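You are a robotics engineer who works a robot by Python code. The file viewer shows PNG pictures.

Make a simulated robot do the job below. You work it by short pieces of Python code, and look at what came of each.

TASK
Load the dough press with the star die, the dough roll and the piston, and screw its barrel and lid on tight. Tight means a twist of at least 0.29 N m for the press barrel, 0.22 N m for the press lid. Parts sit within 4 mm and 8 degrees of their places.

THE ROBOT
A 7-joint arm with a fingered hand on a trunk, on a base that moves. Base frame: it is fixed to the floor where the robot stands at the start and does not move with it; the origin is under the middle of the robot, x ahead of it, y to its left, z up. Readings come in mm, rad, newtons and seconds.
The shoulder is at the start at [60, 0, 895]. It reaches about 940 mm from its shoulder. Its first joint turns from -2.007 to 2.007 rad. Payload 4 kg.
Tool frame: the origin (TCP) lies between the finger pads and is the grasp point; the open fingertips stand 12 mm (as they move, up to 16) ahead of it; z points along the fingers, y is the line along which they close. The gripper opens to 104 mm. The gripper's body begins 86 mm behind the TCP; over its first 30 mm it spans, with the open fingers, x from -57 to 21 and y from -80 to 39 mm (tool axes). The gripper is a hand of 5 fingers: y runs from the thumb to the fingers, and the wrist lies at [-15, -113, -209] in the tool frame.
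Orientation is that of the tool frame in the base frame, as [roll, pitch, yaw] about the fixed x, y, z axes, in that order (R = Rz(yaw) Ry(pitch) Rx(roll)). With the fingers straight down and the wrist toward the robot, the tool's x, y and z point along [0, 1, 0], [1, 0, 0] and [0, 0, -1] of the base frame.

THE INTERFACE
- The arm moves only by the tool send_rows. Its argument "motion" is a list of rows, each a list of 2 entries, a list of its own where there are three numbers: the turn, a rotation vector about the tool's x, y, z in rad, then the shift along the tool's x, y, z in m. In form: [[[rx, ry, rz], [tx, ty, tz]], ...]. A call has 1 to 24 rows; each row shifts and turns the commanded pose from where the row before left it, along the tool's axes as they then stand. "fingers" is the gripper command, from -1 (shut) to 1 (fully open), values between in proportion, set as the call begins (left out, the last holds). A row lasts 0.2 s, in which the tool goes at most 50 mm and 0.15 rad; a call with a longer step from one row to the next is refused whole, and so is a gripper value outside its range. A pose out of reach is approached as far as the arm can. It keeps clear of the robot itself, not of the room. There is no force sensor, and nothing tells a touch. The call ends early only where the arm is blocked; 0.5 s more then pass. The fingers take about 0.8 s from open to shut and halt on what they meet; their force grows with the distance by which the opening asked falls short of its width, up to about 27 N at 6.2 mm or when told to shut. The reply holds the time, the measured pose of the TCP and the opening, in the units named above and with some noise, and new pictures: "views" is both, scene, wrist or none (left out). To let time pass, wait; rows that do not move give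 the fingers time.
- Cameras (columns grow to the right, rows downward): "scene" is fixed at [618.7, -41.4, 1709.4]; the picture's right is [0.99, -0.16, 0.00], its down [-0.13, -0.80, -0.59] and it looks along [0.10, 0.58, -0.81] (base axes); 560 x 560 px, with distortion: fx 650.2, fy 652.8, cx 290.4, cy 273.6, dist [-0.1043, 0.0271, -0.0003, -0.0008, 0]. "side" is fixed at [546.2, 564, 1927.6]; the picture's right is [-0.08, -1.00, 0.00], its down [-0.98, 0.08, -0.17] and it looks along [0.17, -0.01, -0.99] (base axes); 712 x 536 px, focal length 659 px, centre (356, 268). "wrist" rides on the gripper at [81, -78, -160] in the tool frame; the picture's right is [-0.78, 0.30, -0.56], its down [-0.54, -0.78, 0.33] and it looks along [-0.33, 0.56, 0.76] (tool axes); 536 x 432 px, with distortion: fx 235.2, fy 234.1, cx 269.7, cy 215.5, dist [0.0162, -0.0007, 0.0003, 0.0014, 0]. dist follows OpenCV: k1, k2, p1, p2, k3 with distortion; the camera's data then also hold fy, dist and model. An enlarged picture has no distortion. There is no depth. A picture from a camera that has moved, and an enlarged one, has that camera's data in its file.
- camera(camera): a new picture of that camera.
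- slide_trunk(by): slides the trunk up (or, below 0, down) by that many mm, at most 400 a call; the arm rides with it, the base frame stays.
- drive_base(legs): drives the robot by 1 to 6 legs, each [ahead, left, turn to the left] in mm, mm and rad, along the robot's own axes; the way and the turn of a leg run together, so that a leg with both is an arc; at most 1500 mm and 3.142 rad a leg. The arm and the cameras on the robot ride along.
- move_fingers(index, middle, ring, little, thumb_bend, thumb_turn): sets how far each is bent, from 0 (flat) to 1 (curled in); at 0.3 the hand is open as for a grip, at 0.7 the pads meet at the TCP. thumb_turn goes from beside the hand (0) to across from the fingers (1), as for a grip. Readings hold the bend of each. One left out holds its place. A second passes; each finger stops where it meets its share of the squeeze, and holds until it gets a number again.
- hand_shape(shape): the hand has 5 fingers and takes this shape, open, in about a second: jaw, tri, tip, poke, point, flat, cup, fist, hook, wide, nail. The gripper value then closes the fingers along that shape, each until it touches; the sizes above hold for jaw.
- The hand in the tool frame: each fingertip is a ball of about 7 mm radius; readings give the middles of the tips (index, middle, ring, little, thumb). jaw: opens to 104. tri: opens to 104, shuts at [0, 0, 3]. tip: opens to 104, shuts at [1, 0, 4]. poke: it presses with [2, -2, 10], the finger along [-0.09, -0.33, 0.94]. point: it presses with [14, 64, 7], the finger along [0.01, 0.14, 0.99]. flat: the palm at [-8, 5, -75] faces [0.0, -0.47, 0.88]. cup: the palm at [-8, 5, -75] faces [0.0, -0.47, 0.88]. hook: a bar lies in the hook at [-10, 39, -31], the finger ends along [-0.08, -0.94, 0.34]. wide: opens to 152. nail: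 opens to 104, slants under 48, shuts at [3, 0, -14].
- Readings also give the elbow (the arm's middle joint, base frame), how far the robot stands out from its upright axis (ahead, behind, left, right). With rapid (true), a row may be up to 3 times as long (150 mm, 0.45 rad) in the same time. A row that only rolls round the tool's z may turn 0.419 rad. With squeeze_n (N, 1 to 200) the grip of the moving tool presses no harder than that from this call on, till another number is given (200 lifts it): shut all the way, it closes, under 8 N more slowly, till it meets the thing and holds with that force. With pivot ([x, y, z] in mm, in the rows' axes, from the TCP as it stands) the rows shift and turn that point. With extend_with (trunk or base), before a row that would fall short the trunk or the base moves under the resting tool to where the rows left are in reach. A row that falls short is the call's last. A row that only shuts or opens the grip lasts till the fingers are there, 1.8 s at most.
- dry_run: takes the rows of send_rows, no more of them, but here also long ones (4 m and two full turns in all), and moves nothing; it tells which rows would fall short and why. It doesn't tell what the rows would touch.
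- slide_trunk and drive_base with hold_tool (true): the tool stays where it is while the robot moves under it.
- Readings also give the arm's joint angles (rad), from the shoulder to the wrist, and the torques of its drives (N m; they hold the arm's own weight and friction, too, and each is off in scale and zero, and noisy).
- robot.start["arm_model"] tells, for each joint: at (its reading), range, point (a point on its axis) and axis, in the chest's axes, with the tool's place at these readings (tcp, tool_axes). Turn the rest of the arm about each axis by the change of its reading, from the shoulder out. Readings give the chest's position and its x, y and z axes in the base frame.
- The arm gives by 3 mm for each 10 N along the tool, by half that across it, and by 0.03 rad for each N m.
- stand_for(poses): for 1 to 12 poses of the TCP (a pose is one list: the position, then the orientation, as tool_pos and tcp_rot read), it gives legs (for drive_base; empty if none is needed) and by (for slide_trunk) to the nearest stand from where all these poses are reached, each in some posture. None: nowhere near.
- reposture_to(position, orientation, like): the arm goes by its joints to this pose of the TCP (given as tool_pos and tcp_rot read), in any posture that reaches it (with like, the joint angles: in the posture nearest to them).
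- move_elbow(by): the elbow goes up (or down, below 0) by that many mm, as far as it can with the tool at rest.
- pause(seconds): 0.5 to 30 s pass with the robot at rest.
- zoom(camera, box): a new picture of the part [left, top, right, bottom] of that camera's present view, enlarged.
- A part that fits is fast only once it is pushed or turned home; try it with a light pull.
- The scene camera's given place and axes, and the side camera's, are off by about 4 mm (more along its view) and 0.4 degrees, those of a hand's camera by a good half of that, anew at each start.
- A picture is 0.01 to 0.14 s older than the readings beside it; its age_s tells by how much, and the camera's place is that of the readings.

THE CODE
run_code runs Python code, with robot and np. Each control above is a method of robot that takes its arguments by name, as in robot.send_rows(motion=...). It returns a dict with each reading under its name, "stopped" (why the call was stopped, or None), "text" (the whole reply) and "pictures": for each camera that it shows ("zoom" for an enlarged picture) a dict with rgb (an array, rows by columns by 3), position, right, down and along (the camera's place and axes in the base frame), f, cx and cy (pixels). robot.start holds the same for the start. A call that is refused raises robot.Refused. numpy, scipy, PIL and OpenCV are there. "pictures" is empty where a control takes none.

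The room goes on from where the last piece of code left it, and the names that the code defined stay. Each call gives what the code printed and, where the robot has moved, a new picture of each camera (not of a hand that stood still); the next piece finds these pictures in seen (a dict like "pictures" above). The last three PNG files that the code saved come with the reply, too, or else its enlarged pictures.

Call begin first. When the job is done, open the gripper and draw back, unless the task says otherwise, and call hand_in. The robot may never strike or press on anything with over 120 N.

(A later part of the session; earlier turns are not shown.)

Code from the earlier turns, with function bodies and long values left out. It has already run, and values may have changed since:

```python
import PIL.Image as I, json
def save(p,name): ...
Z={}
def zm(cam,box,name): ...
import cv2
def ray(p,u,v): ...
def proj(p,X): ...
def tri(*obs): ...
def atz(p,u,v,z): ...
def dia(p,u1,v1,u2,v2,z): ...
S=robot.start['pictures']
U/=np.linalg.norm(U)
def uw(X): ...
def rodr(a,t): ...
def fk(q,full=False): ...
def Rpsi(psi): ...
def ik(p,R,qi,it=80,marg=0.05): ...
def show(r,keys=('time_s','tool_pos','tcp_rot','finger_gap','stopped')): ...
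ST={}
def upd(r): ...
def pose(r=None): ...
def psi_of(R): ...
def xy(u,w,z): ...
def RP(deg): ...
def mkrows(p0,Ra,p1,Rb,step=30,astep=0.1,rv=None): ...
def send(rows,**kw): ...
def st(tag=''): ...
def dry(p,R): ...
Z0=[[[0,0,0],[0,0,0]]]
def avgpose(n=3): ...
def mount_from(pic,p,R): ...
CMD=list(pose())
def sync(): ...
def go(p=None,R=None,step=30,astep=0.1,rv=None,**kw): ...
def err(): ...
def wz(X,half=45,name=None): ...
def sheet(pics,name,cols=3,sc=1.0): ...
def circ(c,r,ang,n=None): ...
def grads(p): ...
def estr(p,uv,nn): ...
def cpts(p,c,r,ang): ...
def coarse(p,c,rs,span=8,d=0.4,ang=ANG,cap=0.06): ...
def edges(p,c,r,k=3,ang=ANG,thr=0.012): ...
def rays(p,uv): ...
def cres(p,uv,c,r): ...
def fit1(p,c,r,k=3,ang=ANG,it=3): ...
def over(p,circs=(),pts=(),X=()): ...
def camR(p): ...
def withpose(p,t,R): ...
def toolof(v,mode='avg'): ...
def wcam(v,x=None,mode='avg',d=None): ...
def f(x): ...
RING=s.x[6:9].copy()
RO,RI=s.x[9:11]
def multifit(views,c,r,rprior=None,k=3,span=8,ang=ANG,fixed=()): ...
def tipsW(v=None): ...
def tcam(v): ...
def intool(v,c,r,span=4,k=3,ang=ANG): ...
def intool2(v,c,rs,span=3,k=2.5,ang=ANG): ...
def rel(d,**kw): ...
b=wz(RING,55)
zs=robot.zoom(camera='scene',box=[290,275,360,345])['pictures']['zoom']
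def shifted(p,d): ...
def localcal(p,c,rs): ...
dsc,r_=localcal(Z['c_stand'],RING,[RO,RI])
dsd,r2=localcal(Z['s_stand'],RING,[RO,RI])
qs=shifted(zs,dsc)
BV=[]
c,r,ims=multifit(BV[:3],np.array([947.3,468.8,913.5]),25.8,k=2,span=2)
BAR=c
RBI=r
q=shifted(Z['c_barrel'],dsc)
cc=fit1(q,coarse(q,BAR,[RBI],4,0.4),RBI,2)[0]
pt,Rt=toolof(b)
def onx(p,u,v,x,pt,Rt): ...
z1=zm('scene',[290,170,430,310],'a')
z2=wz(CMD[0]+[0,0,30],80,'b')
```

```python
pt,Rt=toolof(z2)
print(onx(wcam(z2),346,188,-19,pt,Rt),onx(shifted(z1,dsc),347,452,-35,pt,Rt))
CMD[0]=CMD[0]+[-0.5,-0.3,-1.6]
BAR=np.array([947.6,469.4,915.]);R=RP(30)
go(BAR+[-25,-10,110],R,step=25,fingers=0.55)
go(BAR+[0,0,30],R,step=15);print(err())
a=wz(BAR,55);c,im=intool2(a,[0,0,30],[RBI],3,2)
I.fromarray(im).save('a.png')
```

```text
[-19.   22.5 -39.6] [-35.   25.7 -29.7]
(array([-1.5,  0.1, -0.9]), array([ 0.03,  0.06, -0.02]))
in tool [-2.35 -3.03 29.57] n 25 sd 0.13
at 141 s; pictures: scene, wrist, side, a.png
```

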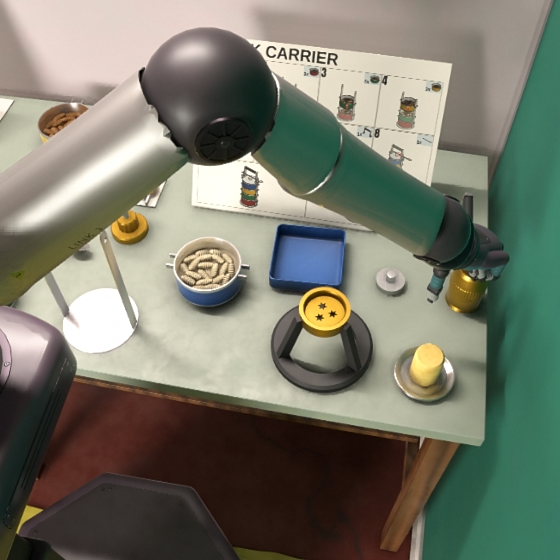

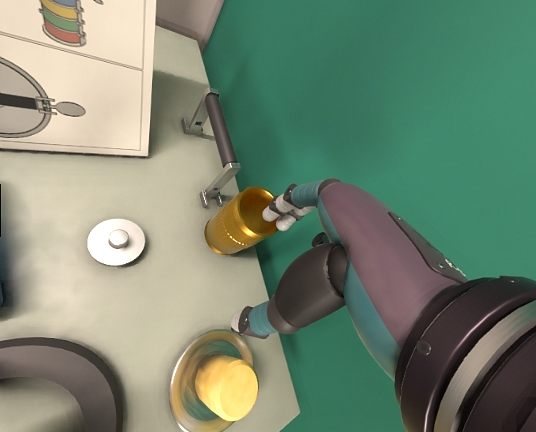

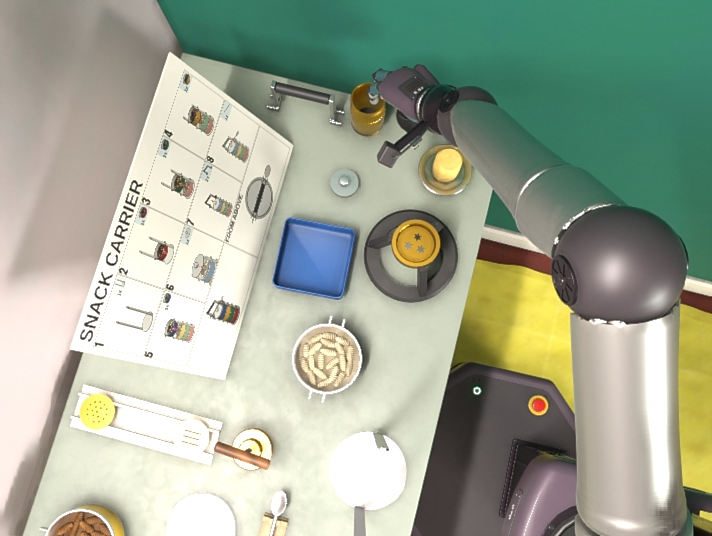

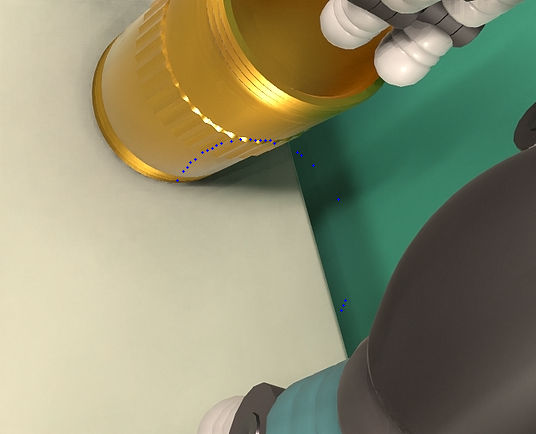

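```python
print(ST['fingertips'],ST['chest position'],ST['tool_pos'])
go(BAR+[0,0,90],step=15)
go(xy(690,740,1010),30,step=20)
z1=zm('scene',[410,230,510,330],'a');z2=zm('side',[320,65,420,145],'b')
v=wz(xy(790,795,890),55,'c');st()
```

```text
[[9.3, 47.1, 4.1], [-8.0, 46.9, 4.0], [-25.1, -6.7, -54.7], [-36.5, -8.1, -61.6], [-0.2, -48.3, 2.4]] [297.3, 253.4, 1234.5] [946.1, 469.5, 944.1]
 t 143.6 p [ 891.   477.7 1006.8] uw [688.8 740. ] psi 30.0 tilt [0.05 0.1 ] gap 82.6 elb [ 427.6  514.3 1468.5] q [ 1.12  0.82  0.08  1.57  0.83  0.2  -1.12]
at 144 s; pictures: scene, wrist, side, a.png, b.png, c.png
```

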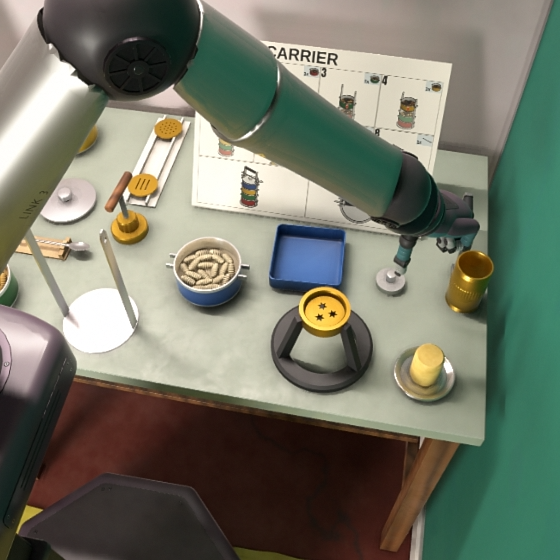

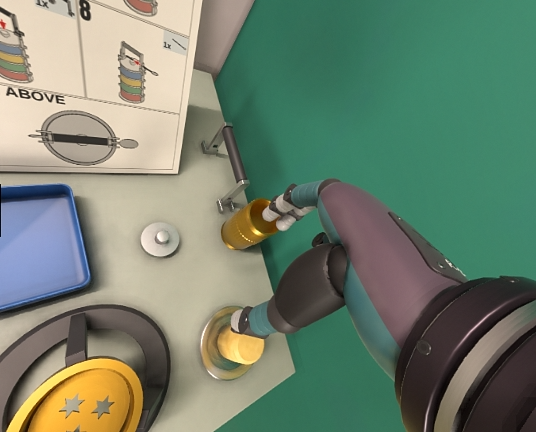

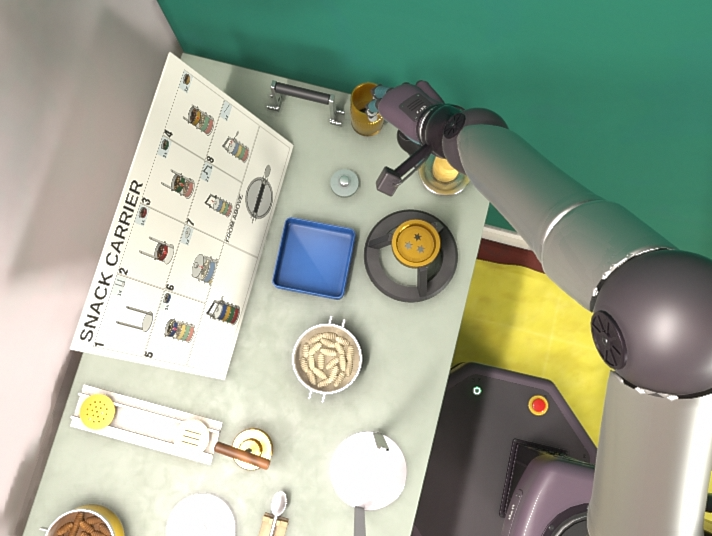

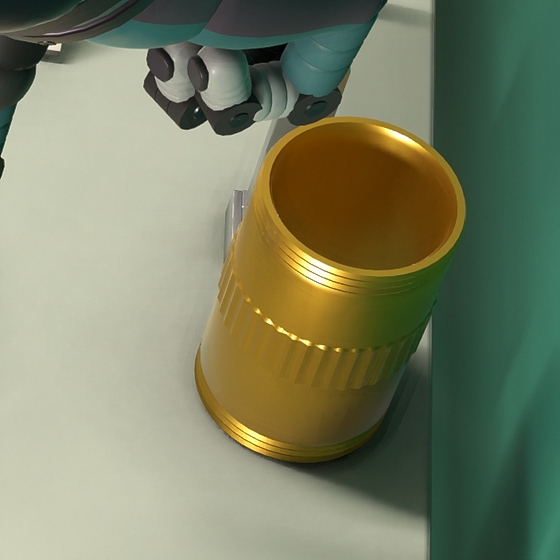

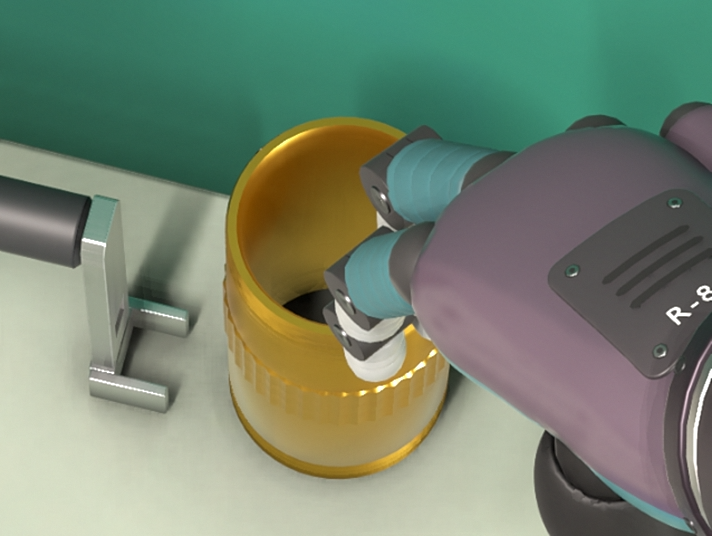

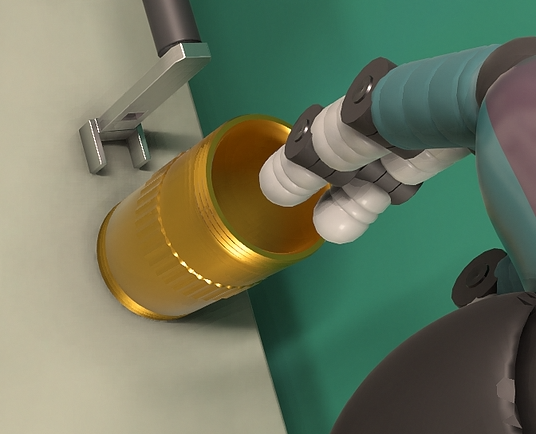

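```python
q=shifted(Z['c_barrel'],dsc);c_old=fit1(q,coarse(q,BAR,[RBI],4,0.4),RBI,2)[0]
q=shifted(z1,dsc);g=atz(q,361,197,915);c_new=fit1(q,coarse(q,g,[RBI],2,0.4),RBI,2)[0]
BAR2=BAR+c_new-c_old;print(BAR2,uw(BAR2),BAR2-BAR)
q=wcam(v);print(fit1(q,coarse(q,BAR2,[RBI],3,0.4),RBI,2)[:2])
print('handle',uw(tri((shifted(z2,dsd),104,200),(wcam(v),205,44))[0]),uw(tri((shifted(z2,dsd),188,313),(wcam(v),146,160))[0]))
a=zm('scene',[440,0,560,180],'a');b=zm('side',[120,0,240,90],'b');w=zm('wrist',[150,0,300,120],'c');w=dict(w);w['meas']=pose();wq=wcam(w)
```

```text
[997.537 507.898 915.   ] [779.9 803.  915. ] [49.937 38.498  0.   ]
(array([994.475, 509.93 , 915.   ]), np.float64(25.477507791444193))
handle [774.  862.7 907.8] [782.8 844.8 829.2]
at 144 s; pictures: a.png, b.png, c.png
```

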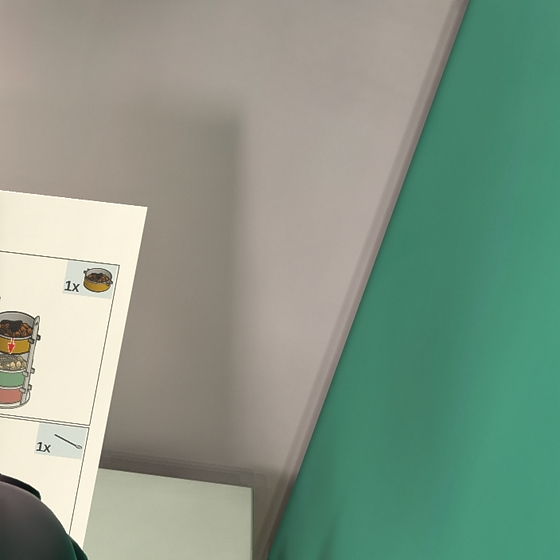

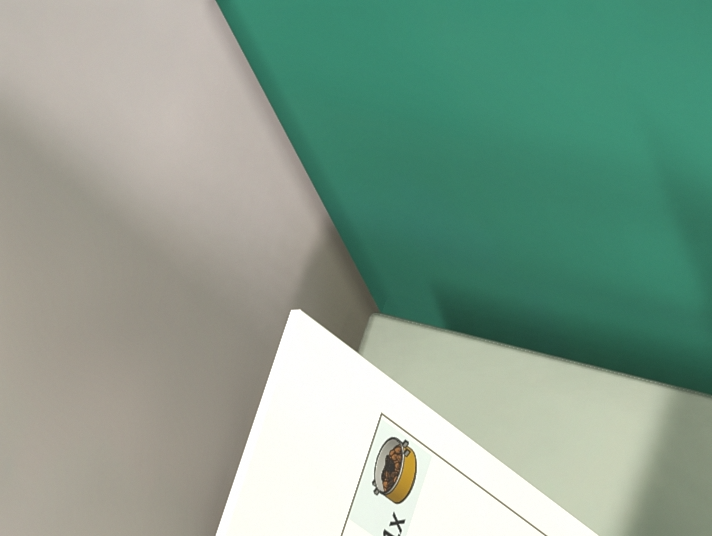

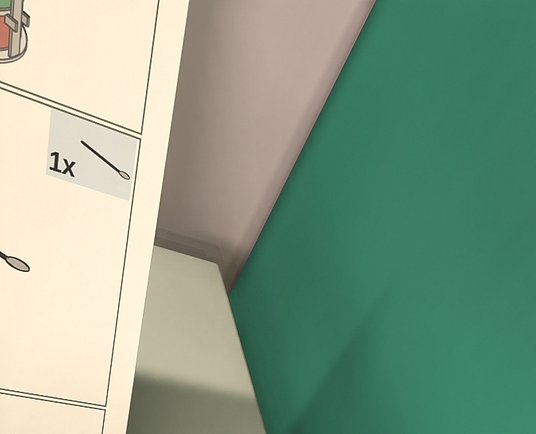

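```python
A=[];B=[]
for p,pts in ((shifted(a,dsc),[(469,0),(268,558)]),(shifted(b,dsd),[(216,0),(380,312)]),(wq,[(375,0),(232,290)])):
    for u,v_ in pts:
        o,d=ray(p,u,v_);n=np.array([-d[1],d[0]]);n/=np.linalg.norm(n);A.append(n);B.append(n@o[:2])
x=np.linalg.lstsq(np.array(A),np.array(B),rcond=None)[0];print('room corner',uw(np.r_[x,0]),np.array(A)@x-B)
print('table back corner',uw(tri((shifted(a,dsc),252,489),(shifted(b,dsd),372,315),(wq,219,264))[0]))
```

```text
room corner [ 862.3 1188.6    0. ] [ 0.755  0.531  0.778  0.662 -1.742 -0.87 ]
table back corner [ 828.3 1159.1  815.1]
at 144 s; pictures: none, as the robot has not moved
```

```python
go(xy(700,790,1010),-12,step=20,fingers=0.38);st();print(ST['fingertips'])
v=wz(BAR2-[0,0,15],55);q=wcam(v);print(fit1(q,coarse(q,BAR2,[RBI],4,0.4),RBI,2)[:2])
pt,Rt=toolof(v)
def zbox(cam,X,half,name=None):
    u,v_=proj(S[cam],X)[0];Wd,H=(560,560) if cam=='scene' else (712,536);hw=half*Wd/H
    u=np.clip(u,hw,Wd-hw);v_=np.clip(v_,half,H-half)
    z=robot.zoom(camera=cam,box=[int(u-hw),int(v_-half),int(u+hw),int(v_+half)])['pictures']['zoom']
    if name:save(z,name+'.png')
    return shifted(z,dsc if cam=='scene' else dsd)
a=zbox('scene',pt+Rt@[0,25,-30],55);b=zbox('side',pt+Rt@[0,25,-30],50)
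pts=[pt+Rt@np.array(x) for x in ([-9,60,-35],[-9,70,-35],[9,60,-35],[9,70,-35],[-9,60,-15],[-9,50,4])]
I.fromarray(over(a,X=pts)).save('a.png');I.fromarray(over(b,X=pts)).save('b.png');I.fromarray(over(q,circs=[(BAR2,RBI)])).save('c.png')
```

```text
t 145.8 p [ 916.3  521.2 1008.7] uw [698.7 789.3] psi -11.9 tilt [0.07 0.16] gap 73.1 elb [ 281.   702.3 1378.1] q [ 0.29  1.14 -0.93  1.41  0.88  0.44  0.14]
[[8.6, 42.6, 4.3], [-7.9, 42.7, 4.3], [-25.1, -6.7, -54.7], [-36.4, -7.9, -62.2], [-0.1, -44.0, 3.4]]
(array([997.554, 507.941, 915.   ]), np.float64(25.92529736476946))
at 146 s; pictures: scene, wrist, side, a.png, b.png, c.png
```

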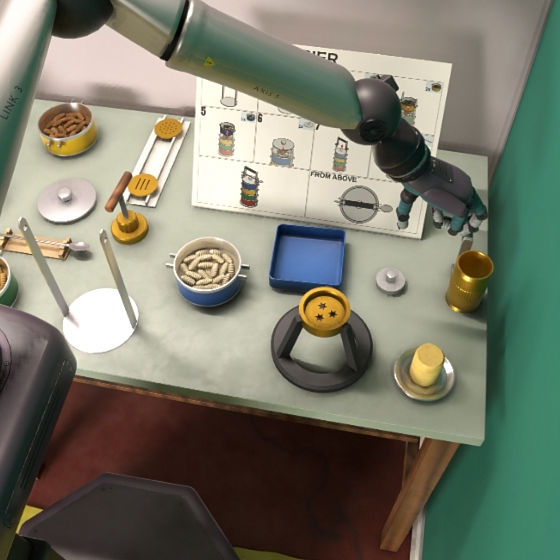

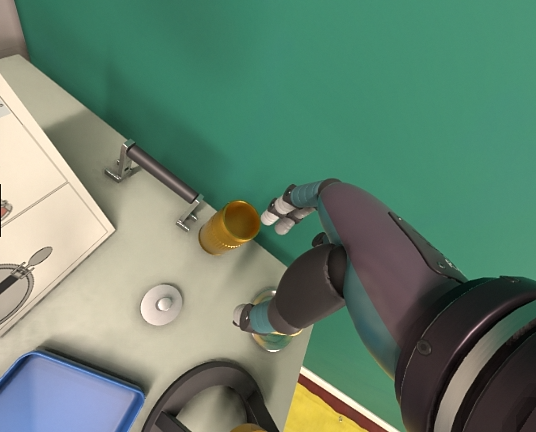

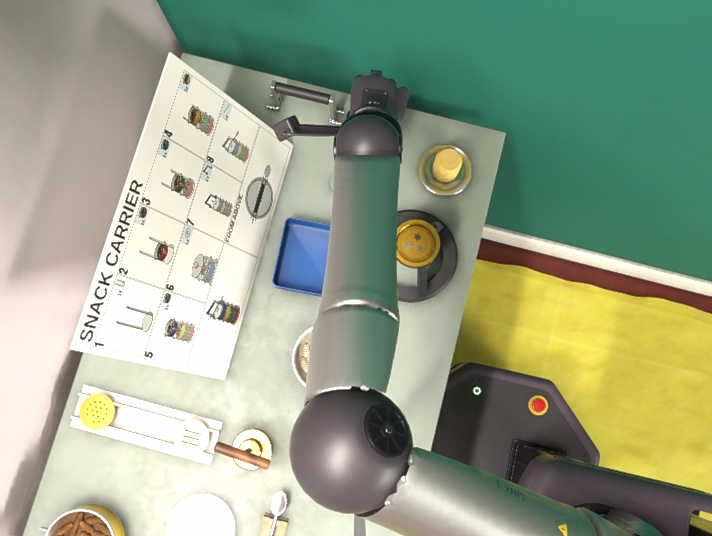

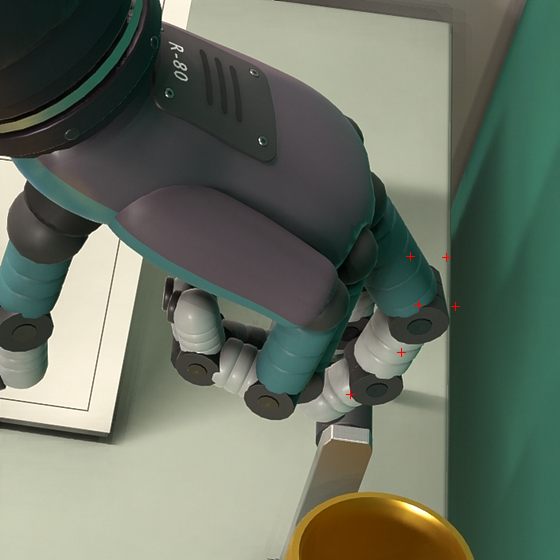

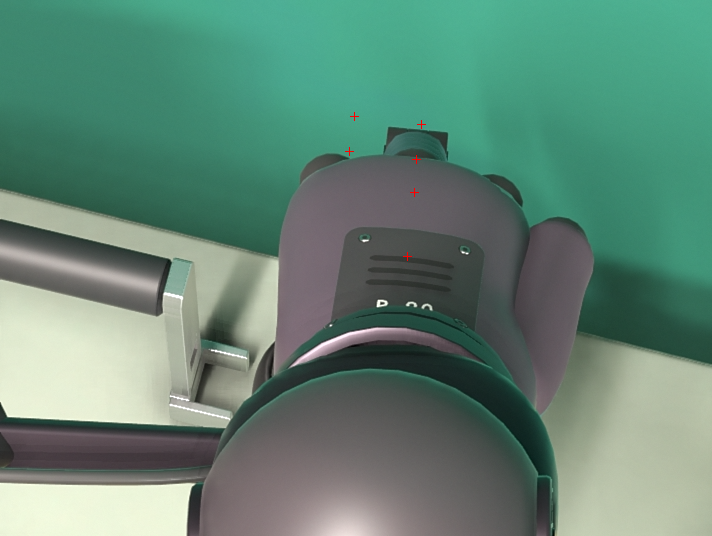

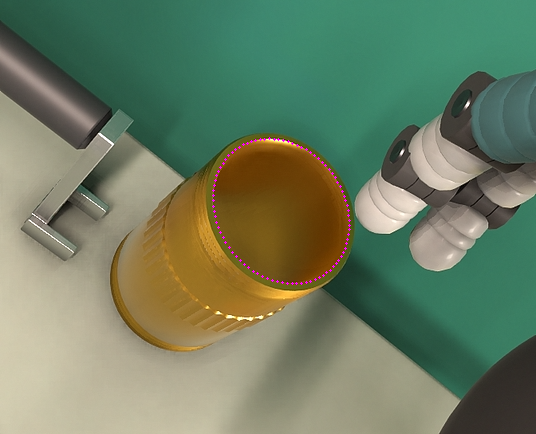

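```python
BAR=BAR2.copy();R=RP(-35)
dry(BAR+[0,0,-13],R)
go(BAR-R@[0,15,0]+[0,0,70],R,step=20,fingers=0.34);st();print(err())
go(BAR-R@[0,2,0]+[0,0,28],R,step=8);st();print(err(),ST['joint torques'])
a=wz(BAR,55);c,im=intool2(a,[0,2,28],[RBI],3,2)
I.fromarray(im).save('a.png');zbox('scene',BAR,55,'b');
```

```text
every row is in reach
fingertips at the last pose, as now bent (base frame): [[1038.0, 490.0, 899.0], [1028.0, 476.0, 899.0], [978.0, 491.0, 958.0], [970.0, 483.0, 965.0], [962.0, 533.0, 900.0]]
 t 147.2 p [985.3 516.7 985.8] uw [765.5 807.4] psi -34.9 tilt [-0.2   0.07] gap 71.7 elb [ 327.1  715.7 1269. ] q [ 0.4   1.46 -1.2   0.93  0.78  0.85  0.82]
(array([0.1, 0.2, 0.8]), array([0.07, 0.2 , 0.12]))
 t 148.9 p [994.3 508.8 942.5] uw [776.5 802.8] psi -34.9 tilt [-0.2   0.07] gap 71.7 elb [ 341.7  713.7 1242. ] q [ 0.44  1.54 -1.2   0.87  0.81  0.82  0.84]
(array([-1.6, -0.2, -0.5]), array([0.07, 0.2 , 0.12])) [-0.48, -24.89, -7.94, -3.74, -0.26, -0.74, 0.02]
in tool [ 0.45  2.83 26.92] n 103 sd 0.11
at 149 s; pictures: scene, wrist, side, a.png, b.png
```

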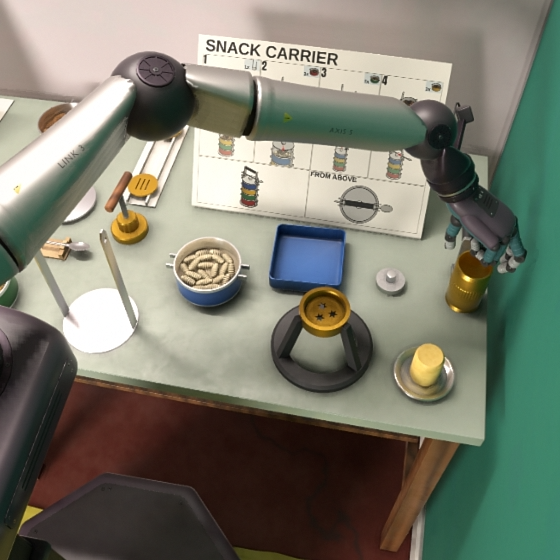

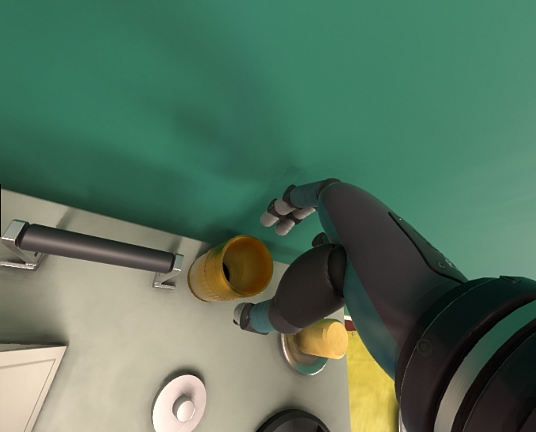

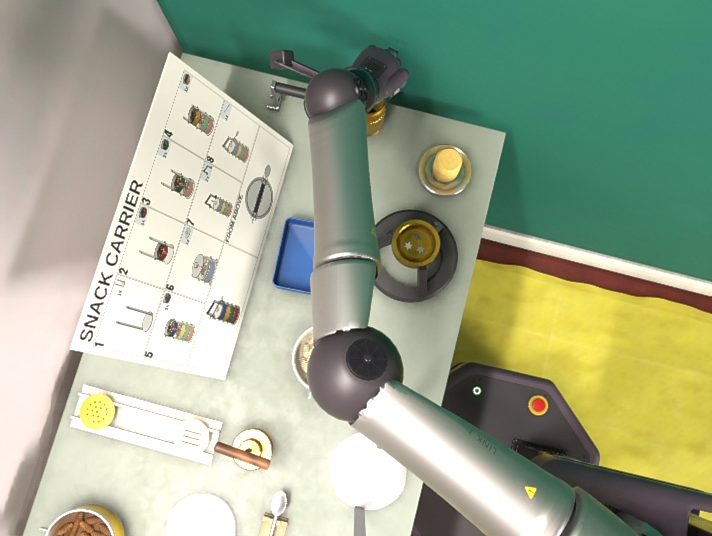

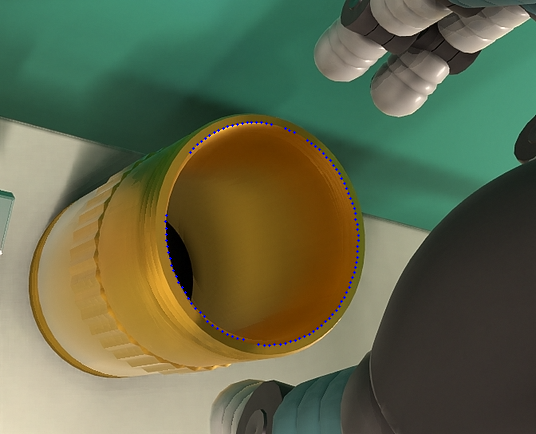

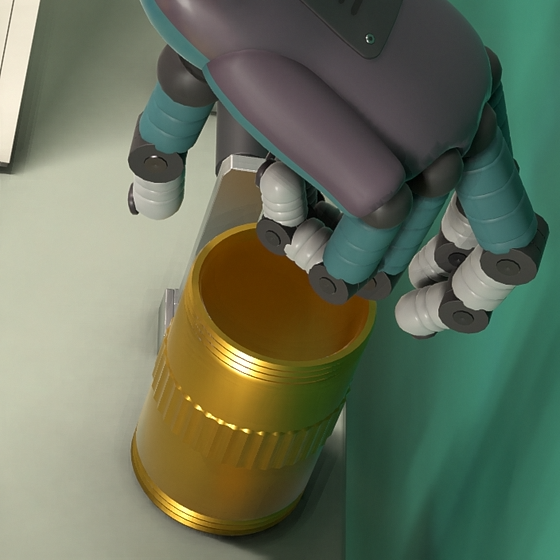

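```python
rel([0.4,2.0,15],step=6)
a=wz(BAR,55);c,im=intool2(a,[0,0.8,12],[RBI],3,2)
if np.linalg.norm(c[:2]-[0,0.8])<2:
    rel([0,0,c[2]+16],step=6);print(err(),ST['joint torques'],ST['fingertips'])
    a=wz(BAR,70);c,im2=intool2(a,[0,0.8,-16],[RBI],3,2)
    r=send(Z0*6,fingers=-1,squeeze_n=15);print(r['finger_gap'],r['fingertips'],r['joint torques'])
    a=wz(BAR,70);c,im3=intool2(a,[0,0.8,-16],[RBI],3,2)
    sheet([im2,im3],'a.png',2);zbox('scene',BAR,55,'b');
```

```text
in tool [ 0.51  0.53 12.89] n 111 sd 0.12
(array([-0.7, -0.7, -1.2]), array([0.06, 0.28, 0.18])) [-1.19, -25.3, -6.99, -3.19, -0.19, -0.65, -0.06] [[9.0, 41.2, 4.0], [-8.8, 42.4, 4.2], [-25.1, -6.7, -54.7], [-35.6, -7.9, -61.2], [0.0, -43.0, 3.2]]
in tool [  1.33  -1.45 -16.85] n 80 sd 0.09
49.4 [[8.2, 31.1, 3.4], [-8.7, 31.4, 4.4], [-25.7, -7.3, -62.7], [-36.0, -6.9, -68.1], [0.1, -34.9, 2.9]] [-1.07, -26.18, -7.22, -3.45, -0.11, -0.4, -0.03]
in tool [  1.17  -1.6  -17.31] n 79 sd 0.08
at 153 s; pictures: scene, wrist, side, a.png, b.png
```

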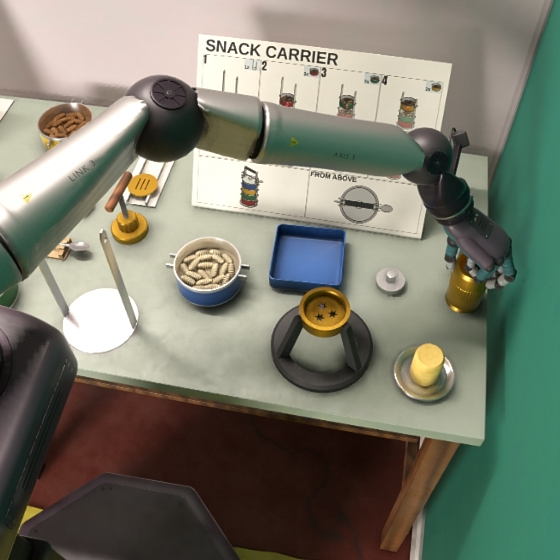

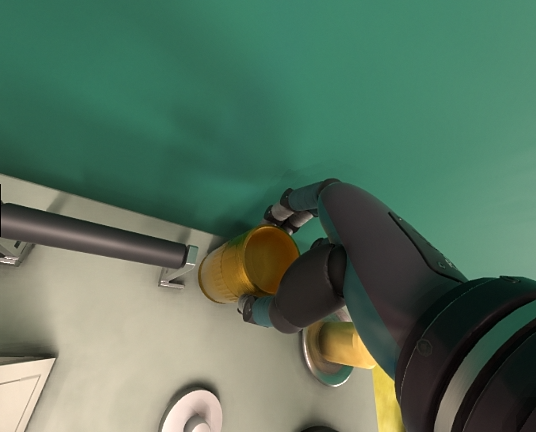

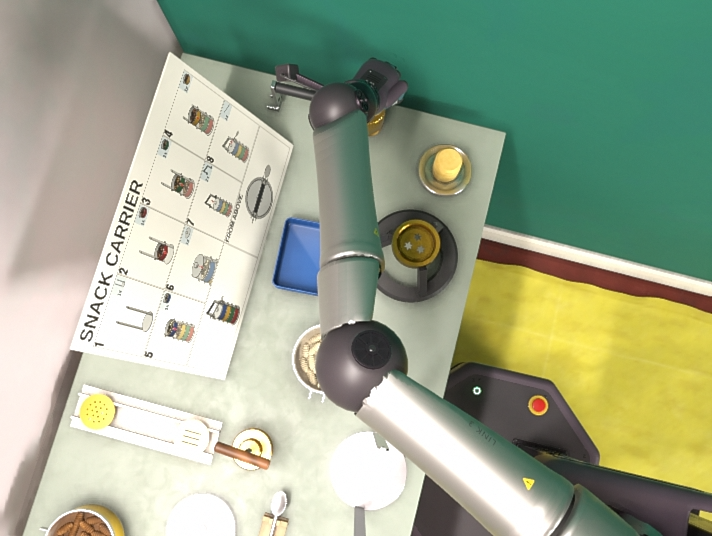

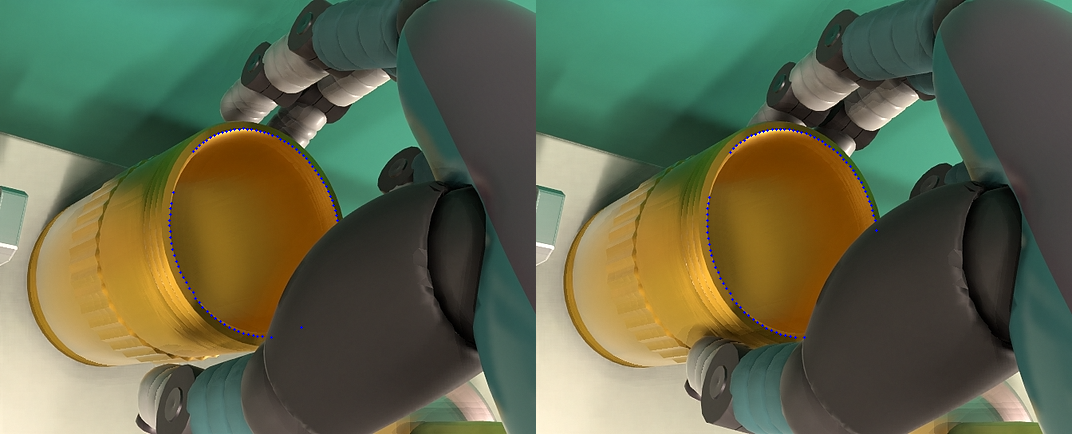

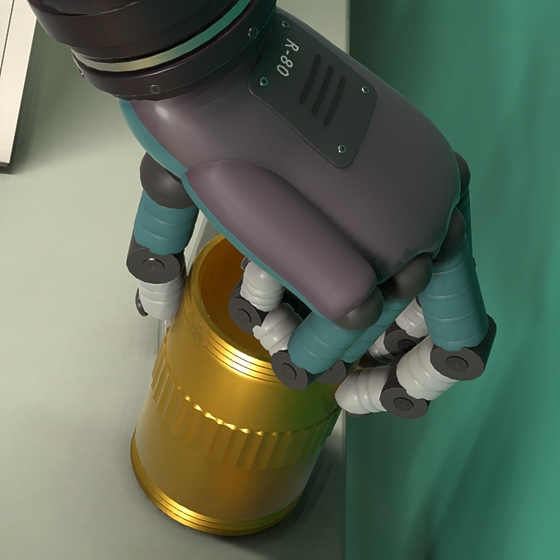

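```python
P=CMD[0].copy()
go(P+[0,0,12],step=4);a=wz(CMD[0],70);c,im=intool2(a,[1,-1.5,-17],[RBI],2,2)
go(P-20*U+[0,0,60],step=12);go(xy(680,750,1060),-20,step=20)
go(RING+[0,0,125],60,step=20);st()
go(RING+[0,0,125],135);st();print(ST['joint torques'])
print(robot.dry_run(motion=[[[0,0,0],[0,0,0.055]]]+[[[0,0,np.radians(15)],[0,0,0]]]*20)['text'])
a=wz(CMD[0]-[0,0,40],90);c,im2=intool2(a,[1,-1.5,-17],[RBI],2,2)
sheet([im,im2],'a.png',2)
```

```text
in tool [  1.24  -2.03 -17.03] n 77 sd 0.09
 t 163.0 p [ 747.8  455.7 1055.5] uw [560.4 672.9] psi 60.0 tilt [ 0.18 -0.14] gap 48.5 elb [ 385.9  409.6 1532.4] q [ 1.5   0.57  0.43  1.96  0.85  0.4  -1.73]
 t 166.3 p [ 748.3  455.4 1055.7] uw [561.  672.8] psi 134.8 tilt [0.19 0.14] gap 48.6 elb [ 459.4  442.6 1468.8] q [ 1.4   0.86  0.44  1.43  0.22  1.28 -2.24]
[-1.09, -21.81, 4.93, -7.84, 1.25, 0.52, 0.0]
every row is in reach
fingertips at the last pose, as now bent (base frame): [[720.0, 440.0, 996.0], [716.0, 455.0, 996.0], [745.0, 481.0, 1065.0], [744.0, 493.0, 1071.0], [782.0, 465.0, 997.0]]
in tool [  0.25  -1.3  -14.7 ] n 79 sd 0.15
at 166 s; pictures: scene, wrist, side, a.png
```

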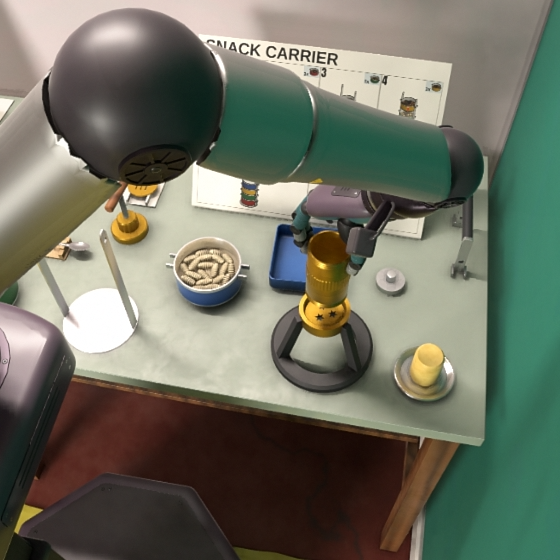

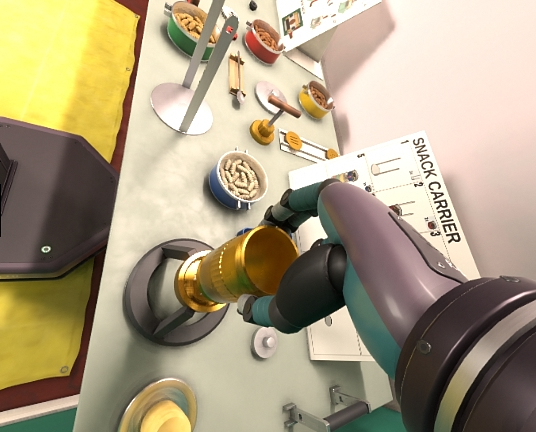

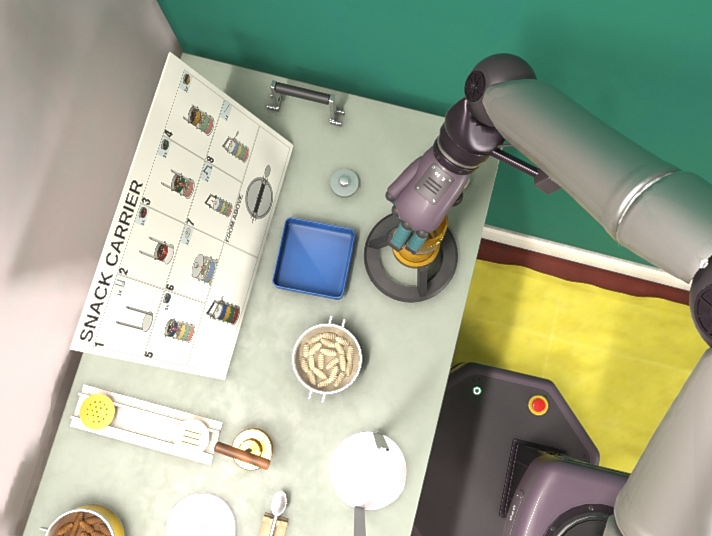

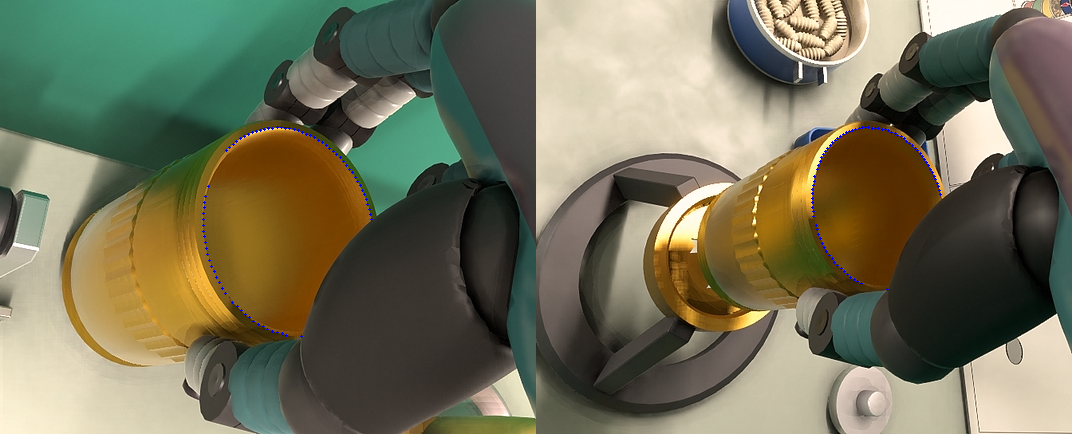

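```python
R=RP(135);BT=np.array([1.0,-1.8,-17])
P=RING-R@(BT*[1,1,0]);P[2]=RING[2]+7+93.5-17
go(P,R,step=10);print(err(),ST['joint torques'])
a=wz(RING+[0,0,45],70);b=zbox('scene',RING+[0,0,45],50)
ctop,im=intool2(a,BT,[RBI],2,2)
pt,Rt=toolof(a);top=pt+Rt@ctop;print('top',top)
q=wcam(a)
I.fromarray(cv2.resize(over(q,circs=[(RING,RO),(top-[0,0,93.5],28.7),(top,RBI)]),None,fx=1.6,fy=1.6)).save('a.png')
I.fromarray(cv2.resize(over(b,circs=[(RING,RO),(top-[0,0,93.5],28.7),(top,RBI)]),None,fx=1.5,fy=1.5)).save('b.png')
```

```text
(array([-0.6,  0.4, -0.6]), array([ 0.1 , -0.06, -0.22])) [-0.72, -22.12, 4.97, -6.96, 1.18, 0.41, 0.0]
in tool [  0.04  -0.8  -14.09] n 87 sd 0.09
top [ 748.146  457.866 1027.675]
at 168 s; pictures: scene, wrist, side, a.png, b.png
```

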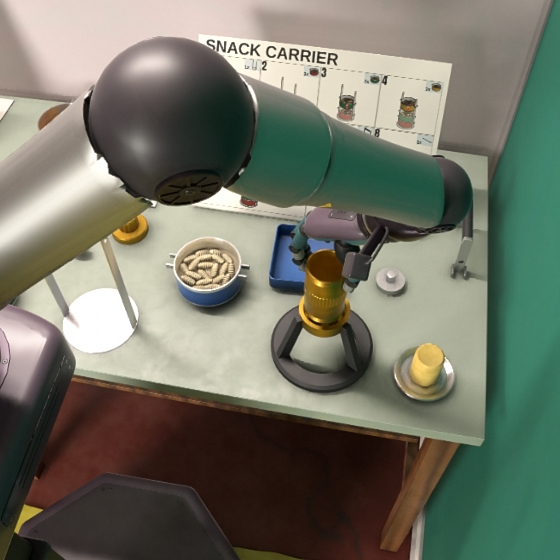

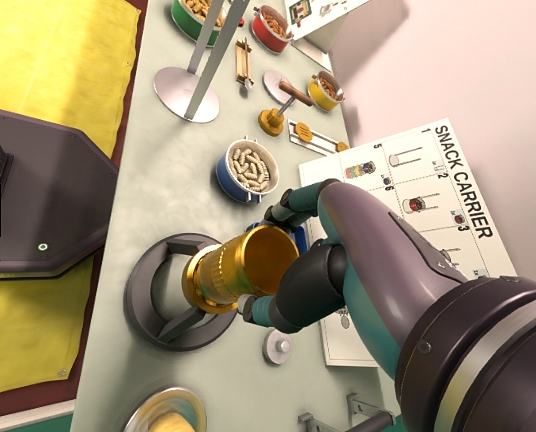

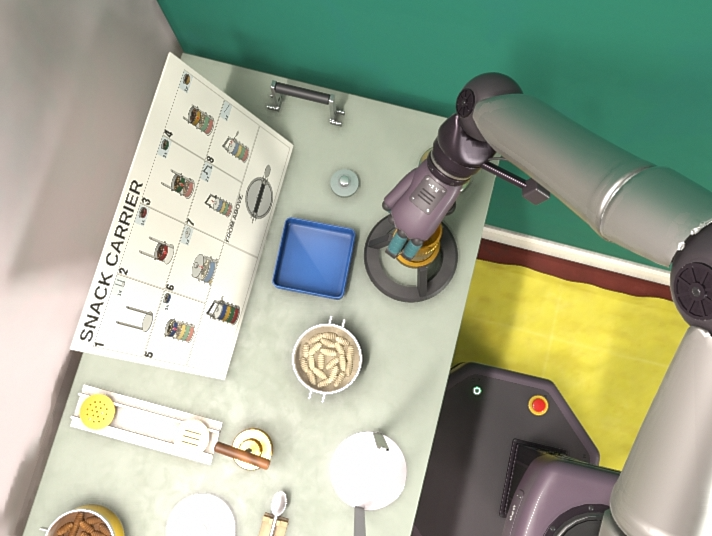

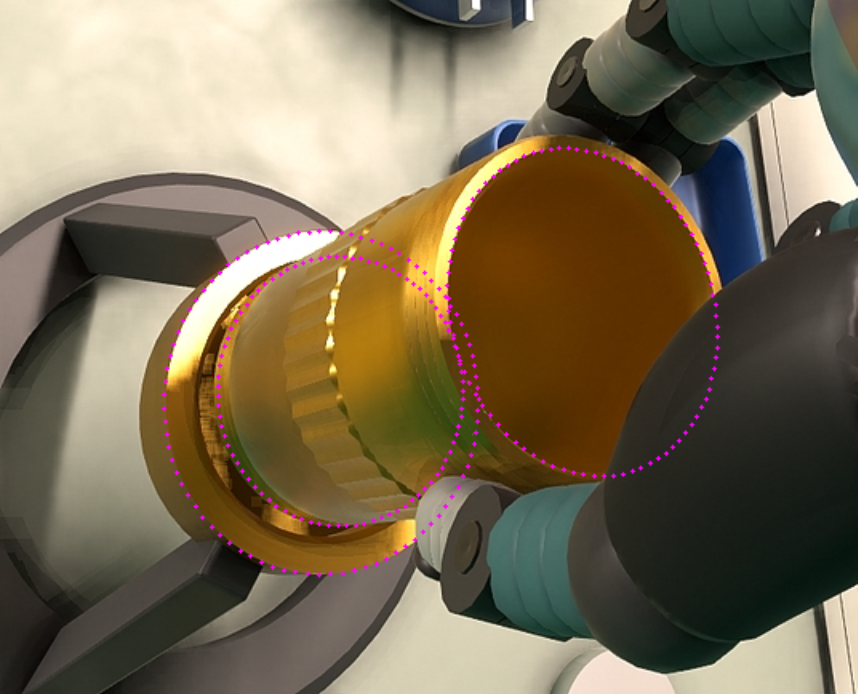

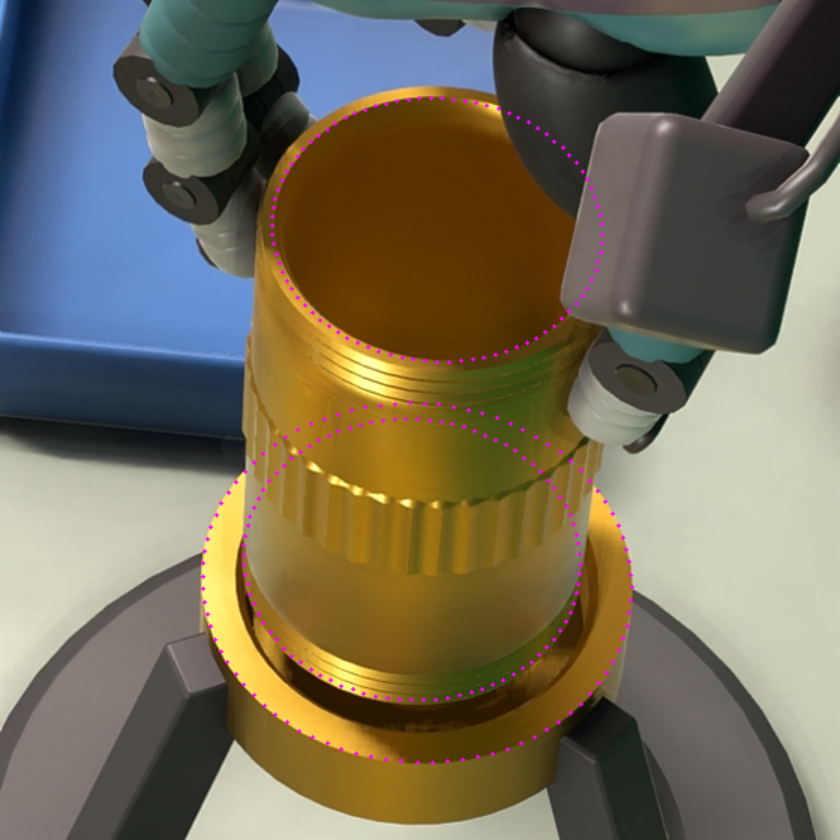

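```python
def jac(q):
    t,Rr,P,A=fk(np.array(q),True);return np.r_[np.cross(A,t-P).T/1000,A.T],Rr
def wrench(tau,tau0,q):
    # force and moment that the tool puts on the world, in tool axes
    J,Rr=jac(q);sig=np.array([.4,.5,.3,.3,.08,.08,.03]);A=J.T/sig[:,None];b_=(np.array(tau)-np.array(tau0))/sig
    A=np.r_[A,np.diag([1/20,1/20,1/40,1/1.,1/1.,1/2.])];b_=np.r_[b_,np.zeros(6)]
    w=np.linalg.lstsq(A,b_,rcond=None)[0];return np.r_[Rr.T@w[:3],Rr.T@w[3:]].round(2)
go(CMD[0]+[0.5,-1.3,-1],step=2);tau0=np.array(ST['joint torques']);print(err(),tau0)
for i in range(5):
    rel([0,0,2.5],step=1.5);a=wz(RING+[0,0,45],70)
    print(CMD[0][2].round(1),err()[0],wrench(ST['joint torques'],tau0,ST['joint angles']),ST['finger_gap']);ctop,im=intool2(a,ctop,[RBI],1.5,2)
    if wrench(ST['joint torques'],tau0,ST['joint angles'])[2]>6:break
b=zbox('scene',RING+[0,0,45],50,'b');save(a,'a.png')
```

```text
(array([-0.9,  0.2,  0.8]), array([ 0.19, -0.14, -0.22])) [ -0.08 -23.01   4.69  -6.24   1.27   0.56  -0.01]
1010.3 [-0.3 -0.   1.4] [-2.62 -1.01  1.23 -0.25  0.52 -0.26] 48.6
in tool [  0.19  -1.01 -14.28] n 86 sd 0.09
1007.8 [-1.4  0.6  1.1] [-4.84 -4.46  1.12 -0.61  1.24 -0.55] 48.5
in tool [  0.28  -0.8  -14.24] n 87 sd 0.11
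1005.3 [-1.5  0.5  3.2] [-4.05 -5.12  3.67 -0.64  0.91 -0.45] 48.6
in tool [  0.3   -0.93 -14.74] n 82 sd 0.09
1002.8 [-0.6  0.5  4.1] [-1.72 -2.92  8.75 -0.4   0.62 -0.32] 48.4
in tool [  0.02  -0.96 -15.08] n 86 sd 0.11
at 171 s; pictures: scene, wrist, side, b.png, a.png
```

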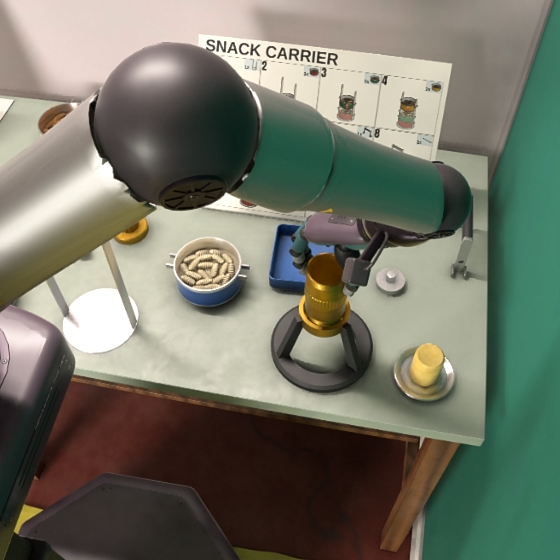

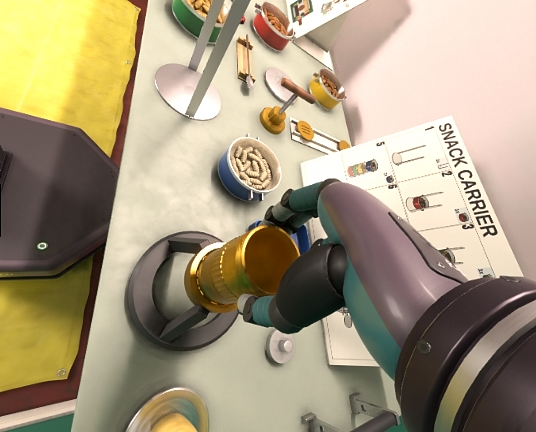

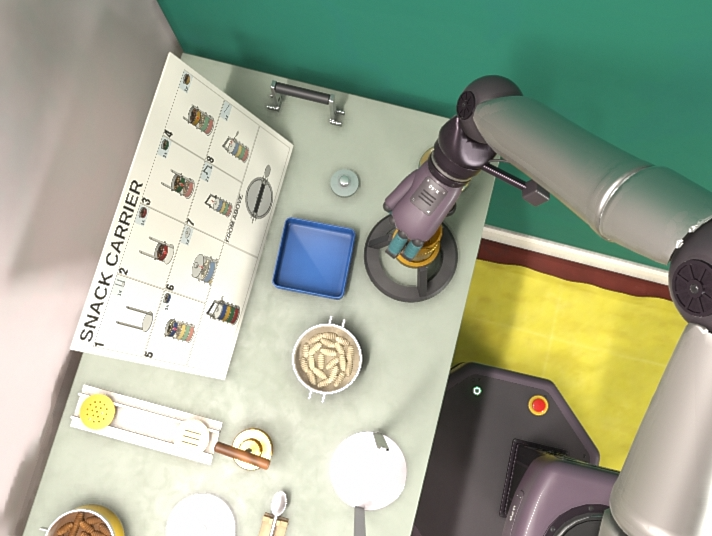

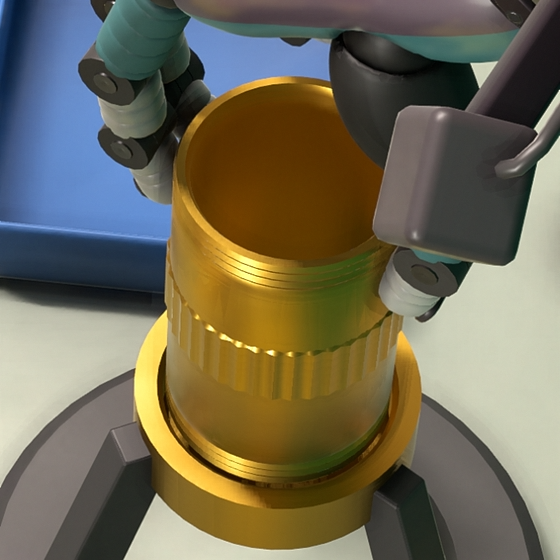

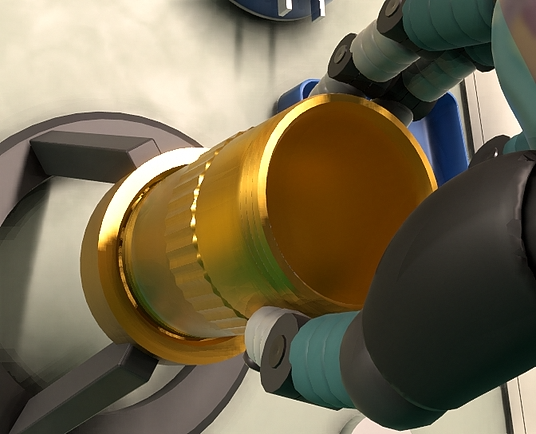

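```python
a=wz(RING+[0,0,3],42);b=zbox('scene',RING+[0,0,3],30);c_=zbox('side',RING+[0,0,3],32)
cr,_=intool2(a,[0,0,77],[RO,RI],3);pt,Rt=toolof(a);print('ring by wrist',pt+Rt@cr,'top rel. ring',Rt@(ctop-cr))
save(a,'a.png');save(b,'b.png');save(c_,'c.png')
```

```text
in tool [ 0.31 -1.48 76.44] n 161 sd 0.09
ring by wrist [749.553 455.991 930.274] top rel. ring [-0.364  0.151 91.514]
at 171 s; pictures: a.png, b.png, c.png
```

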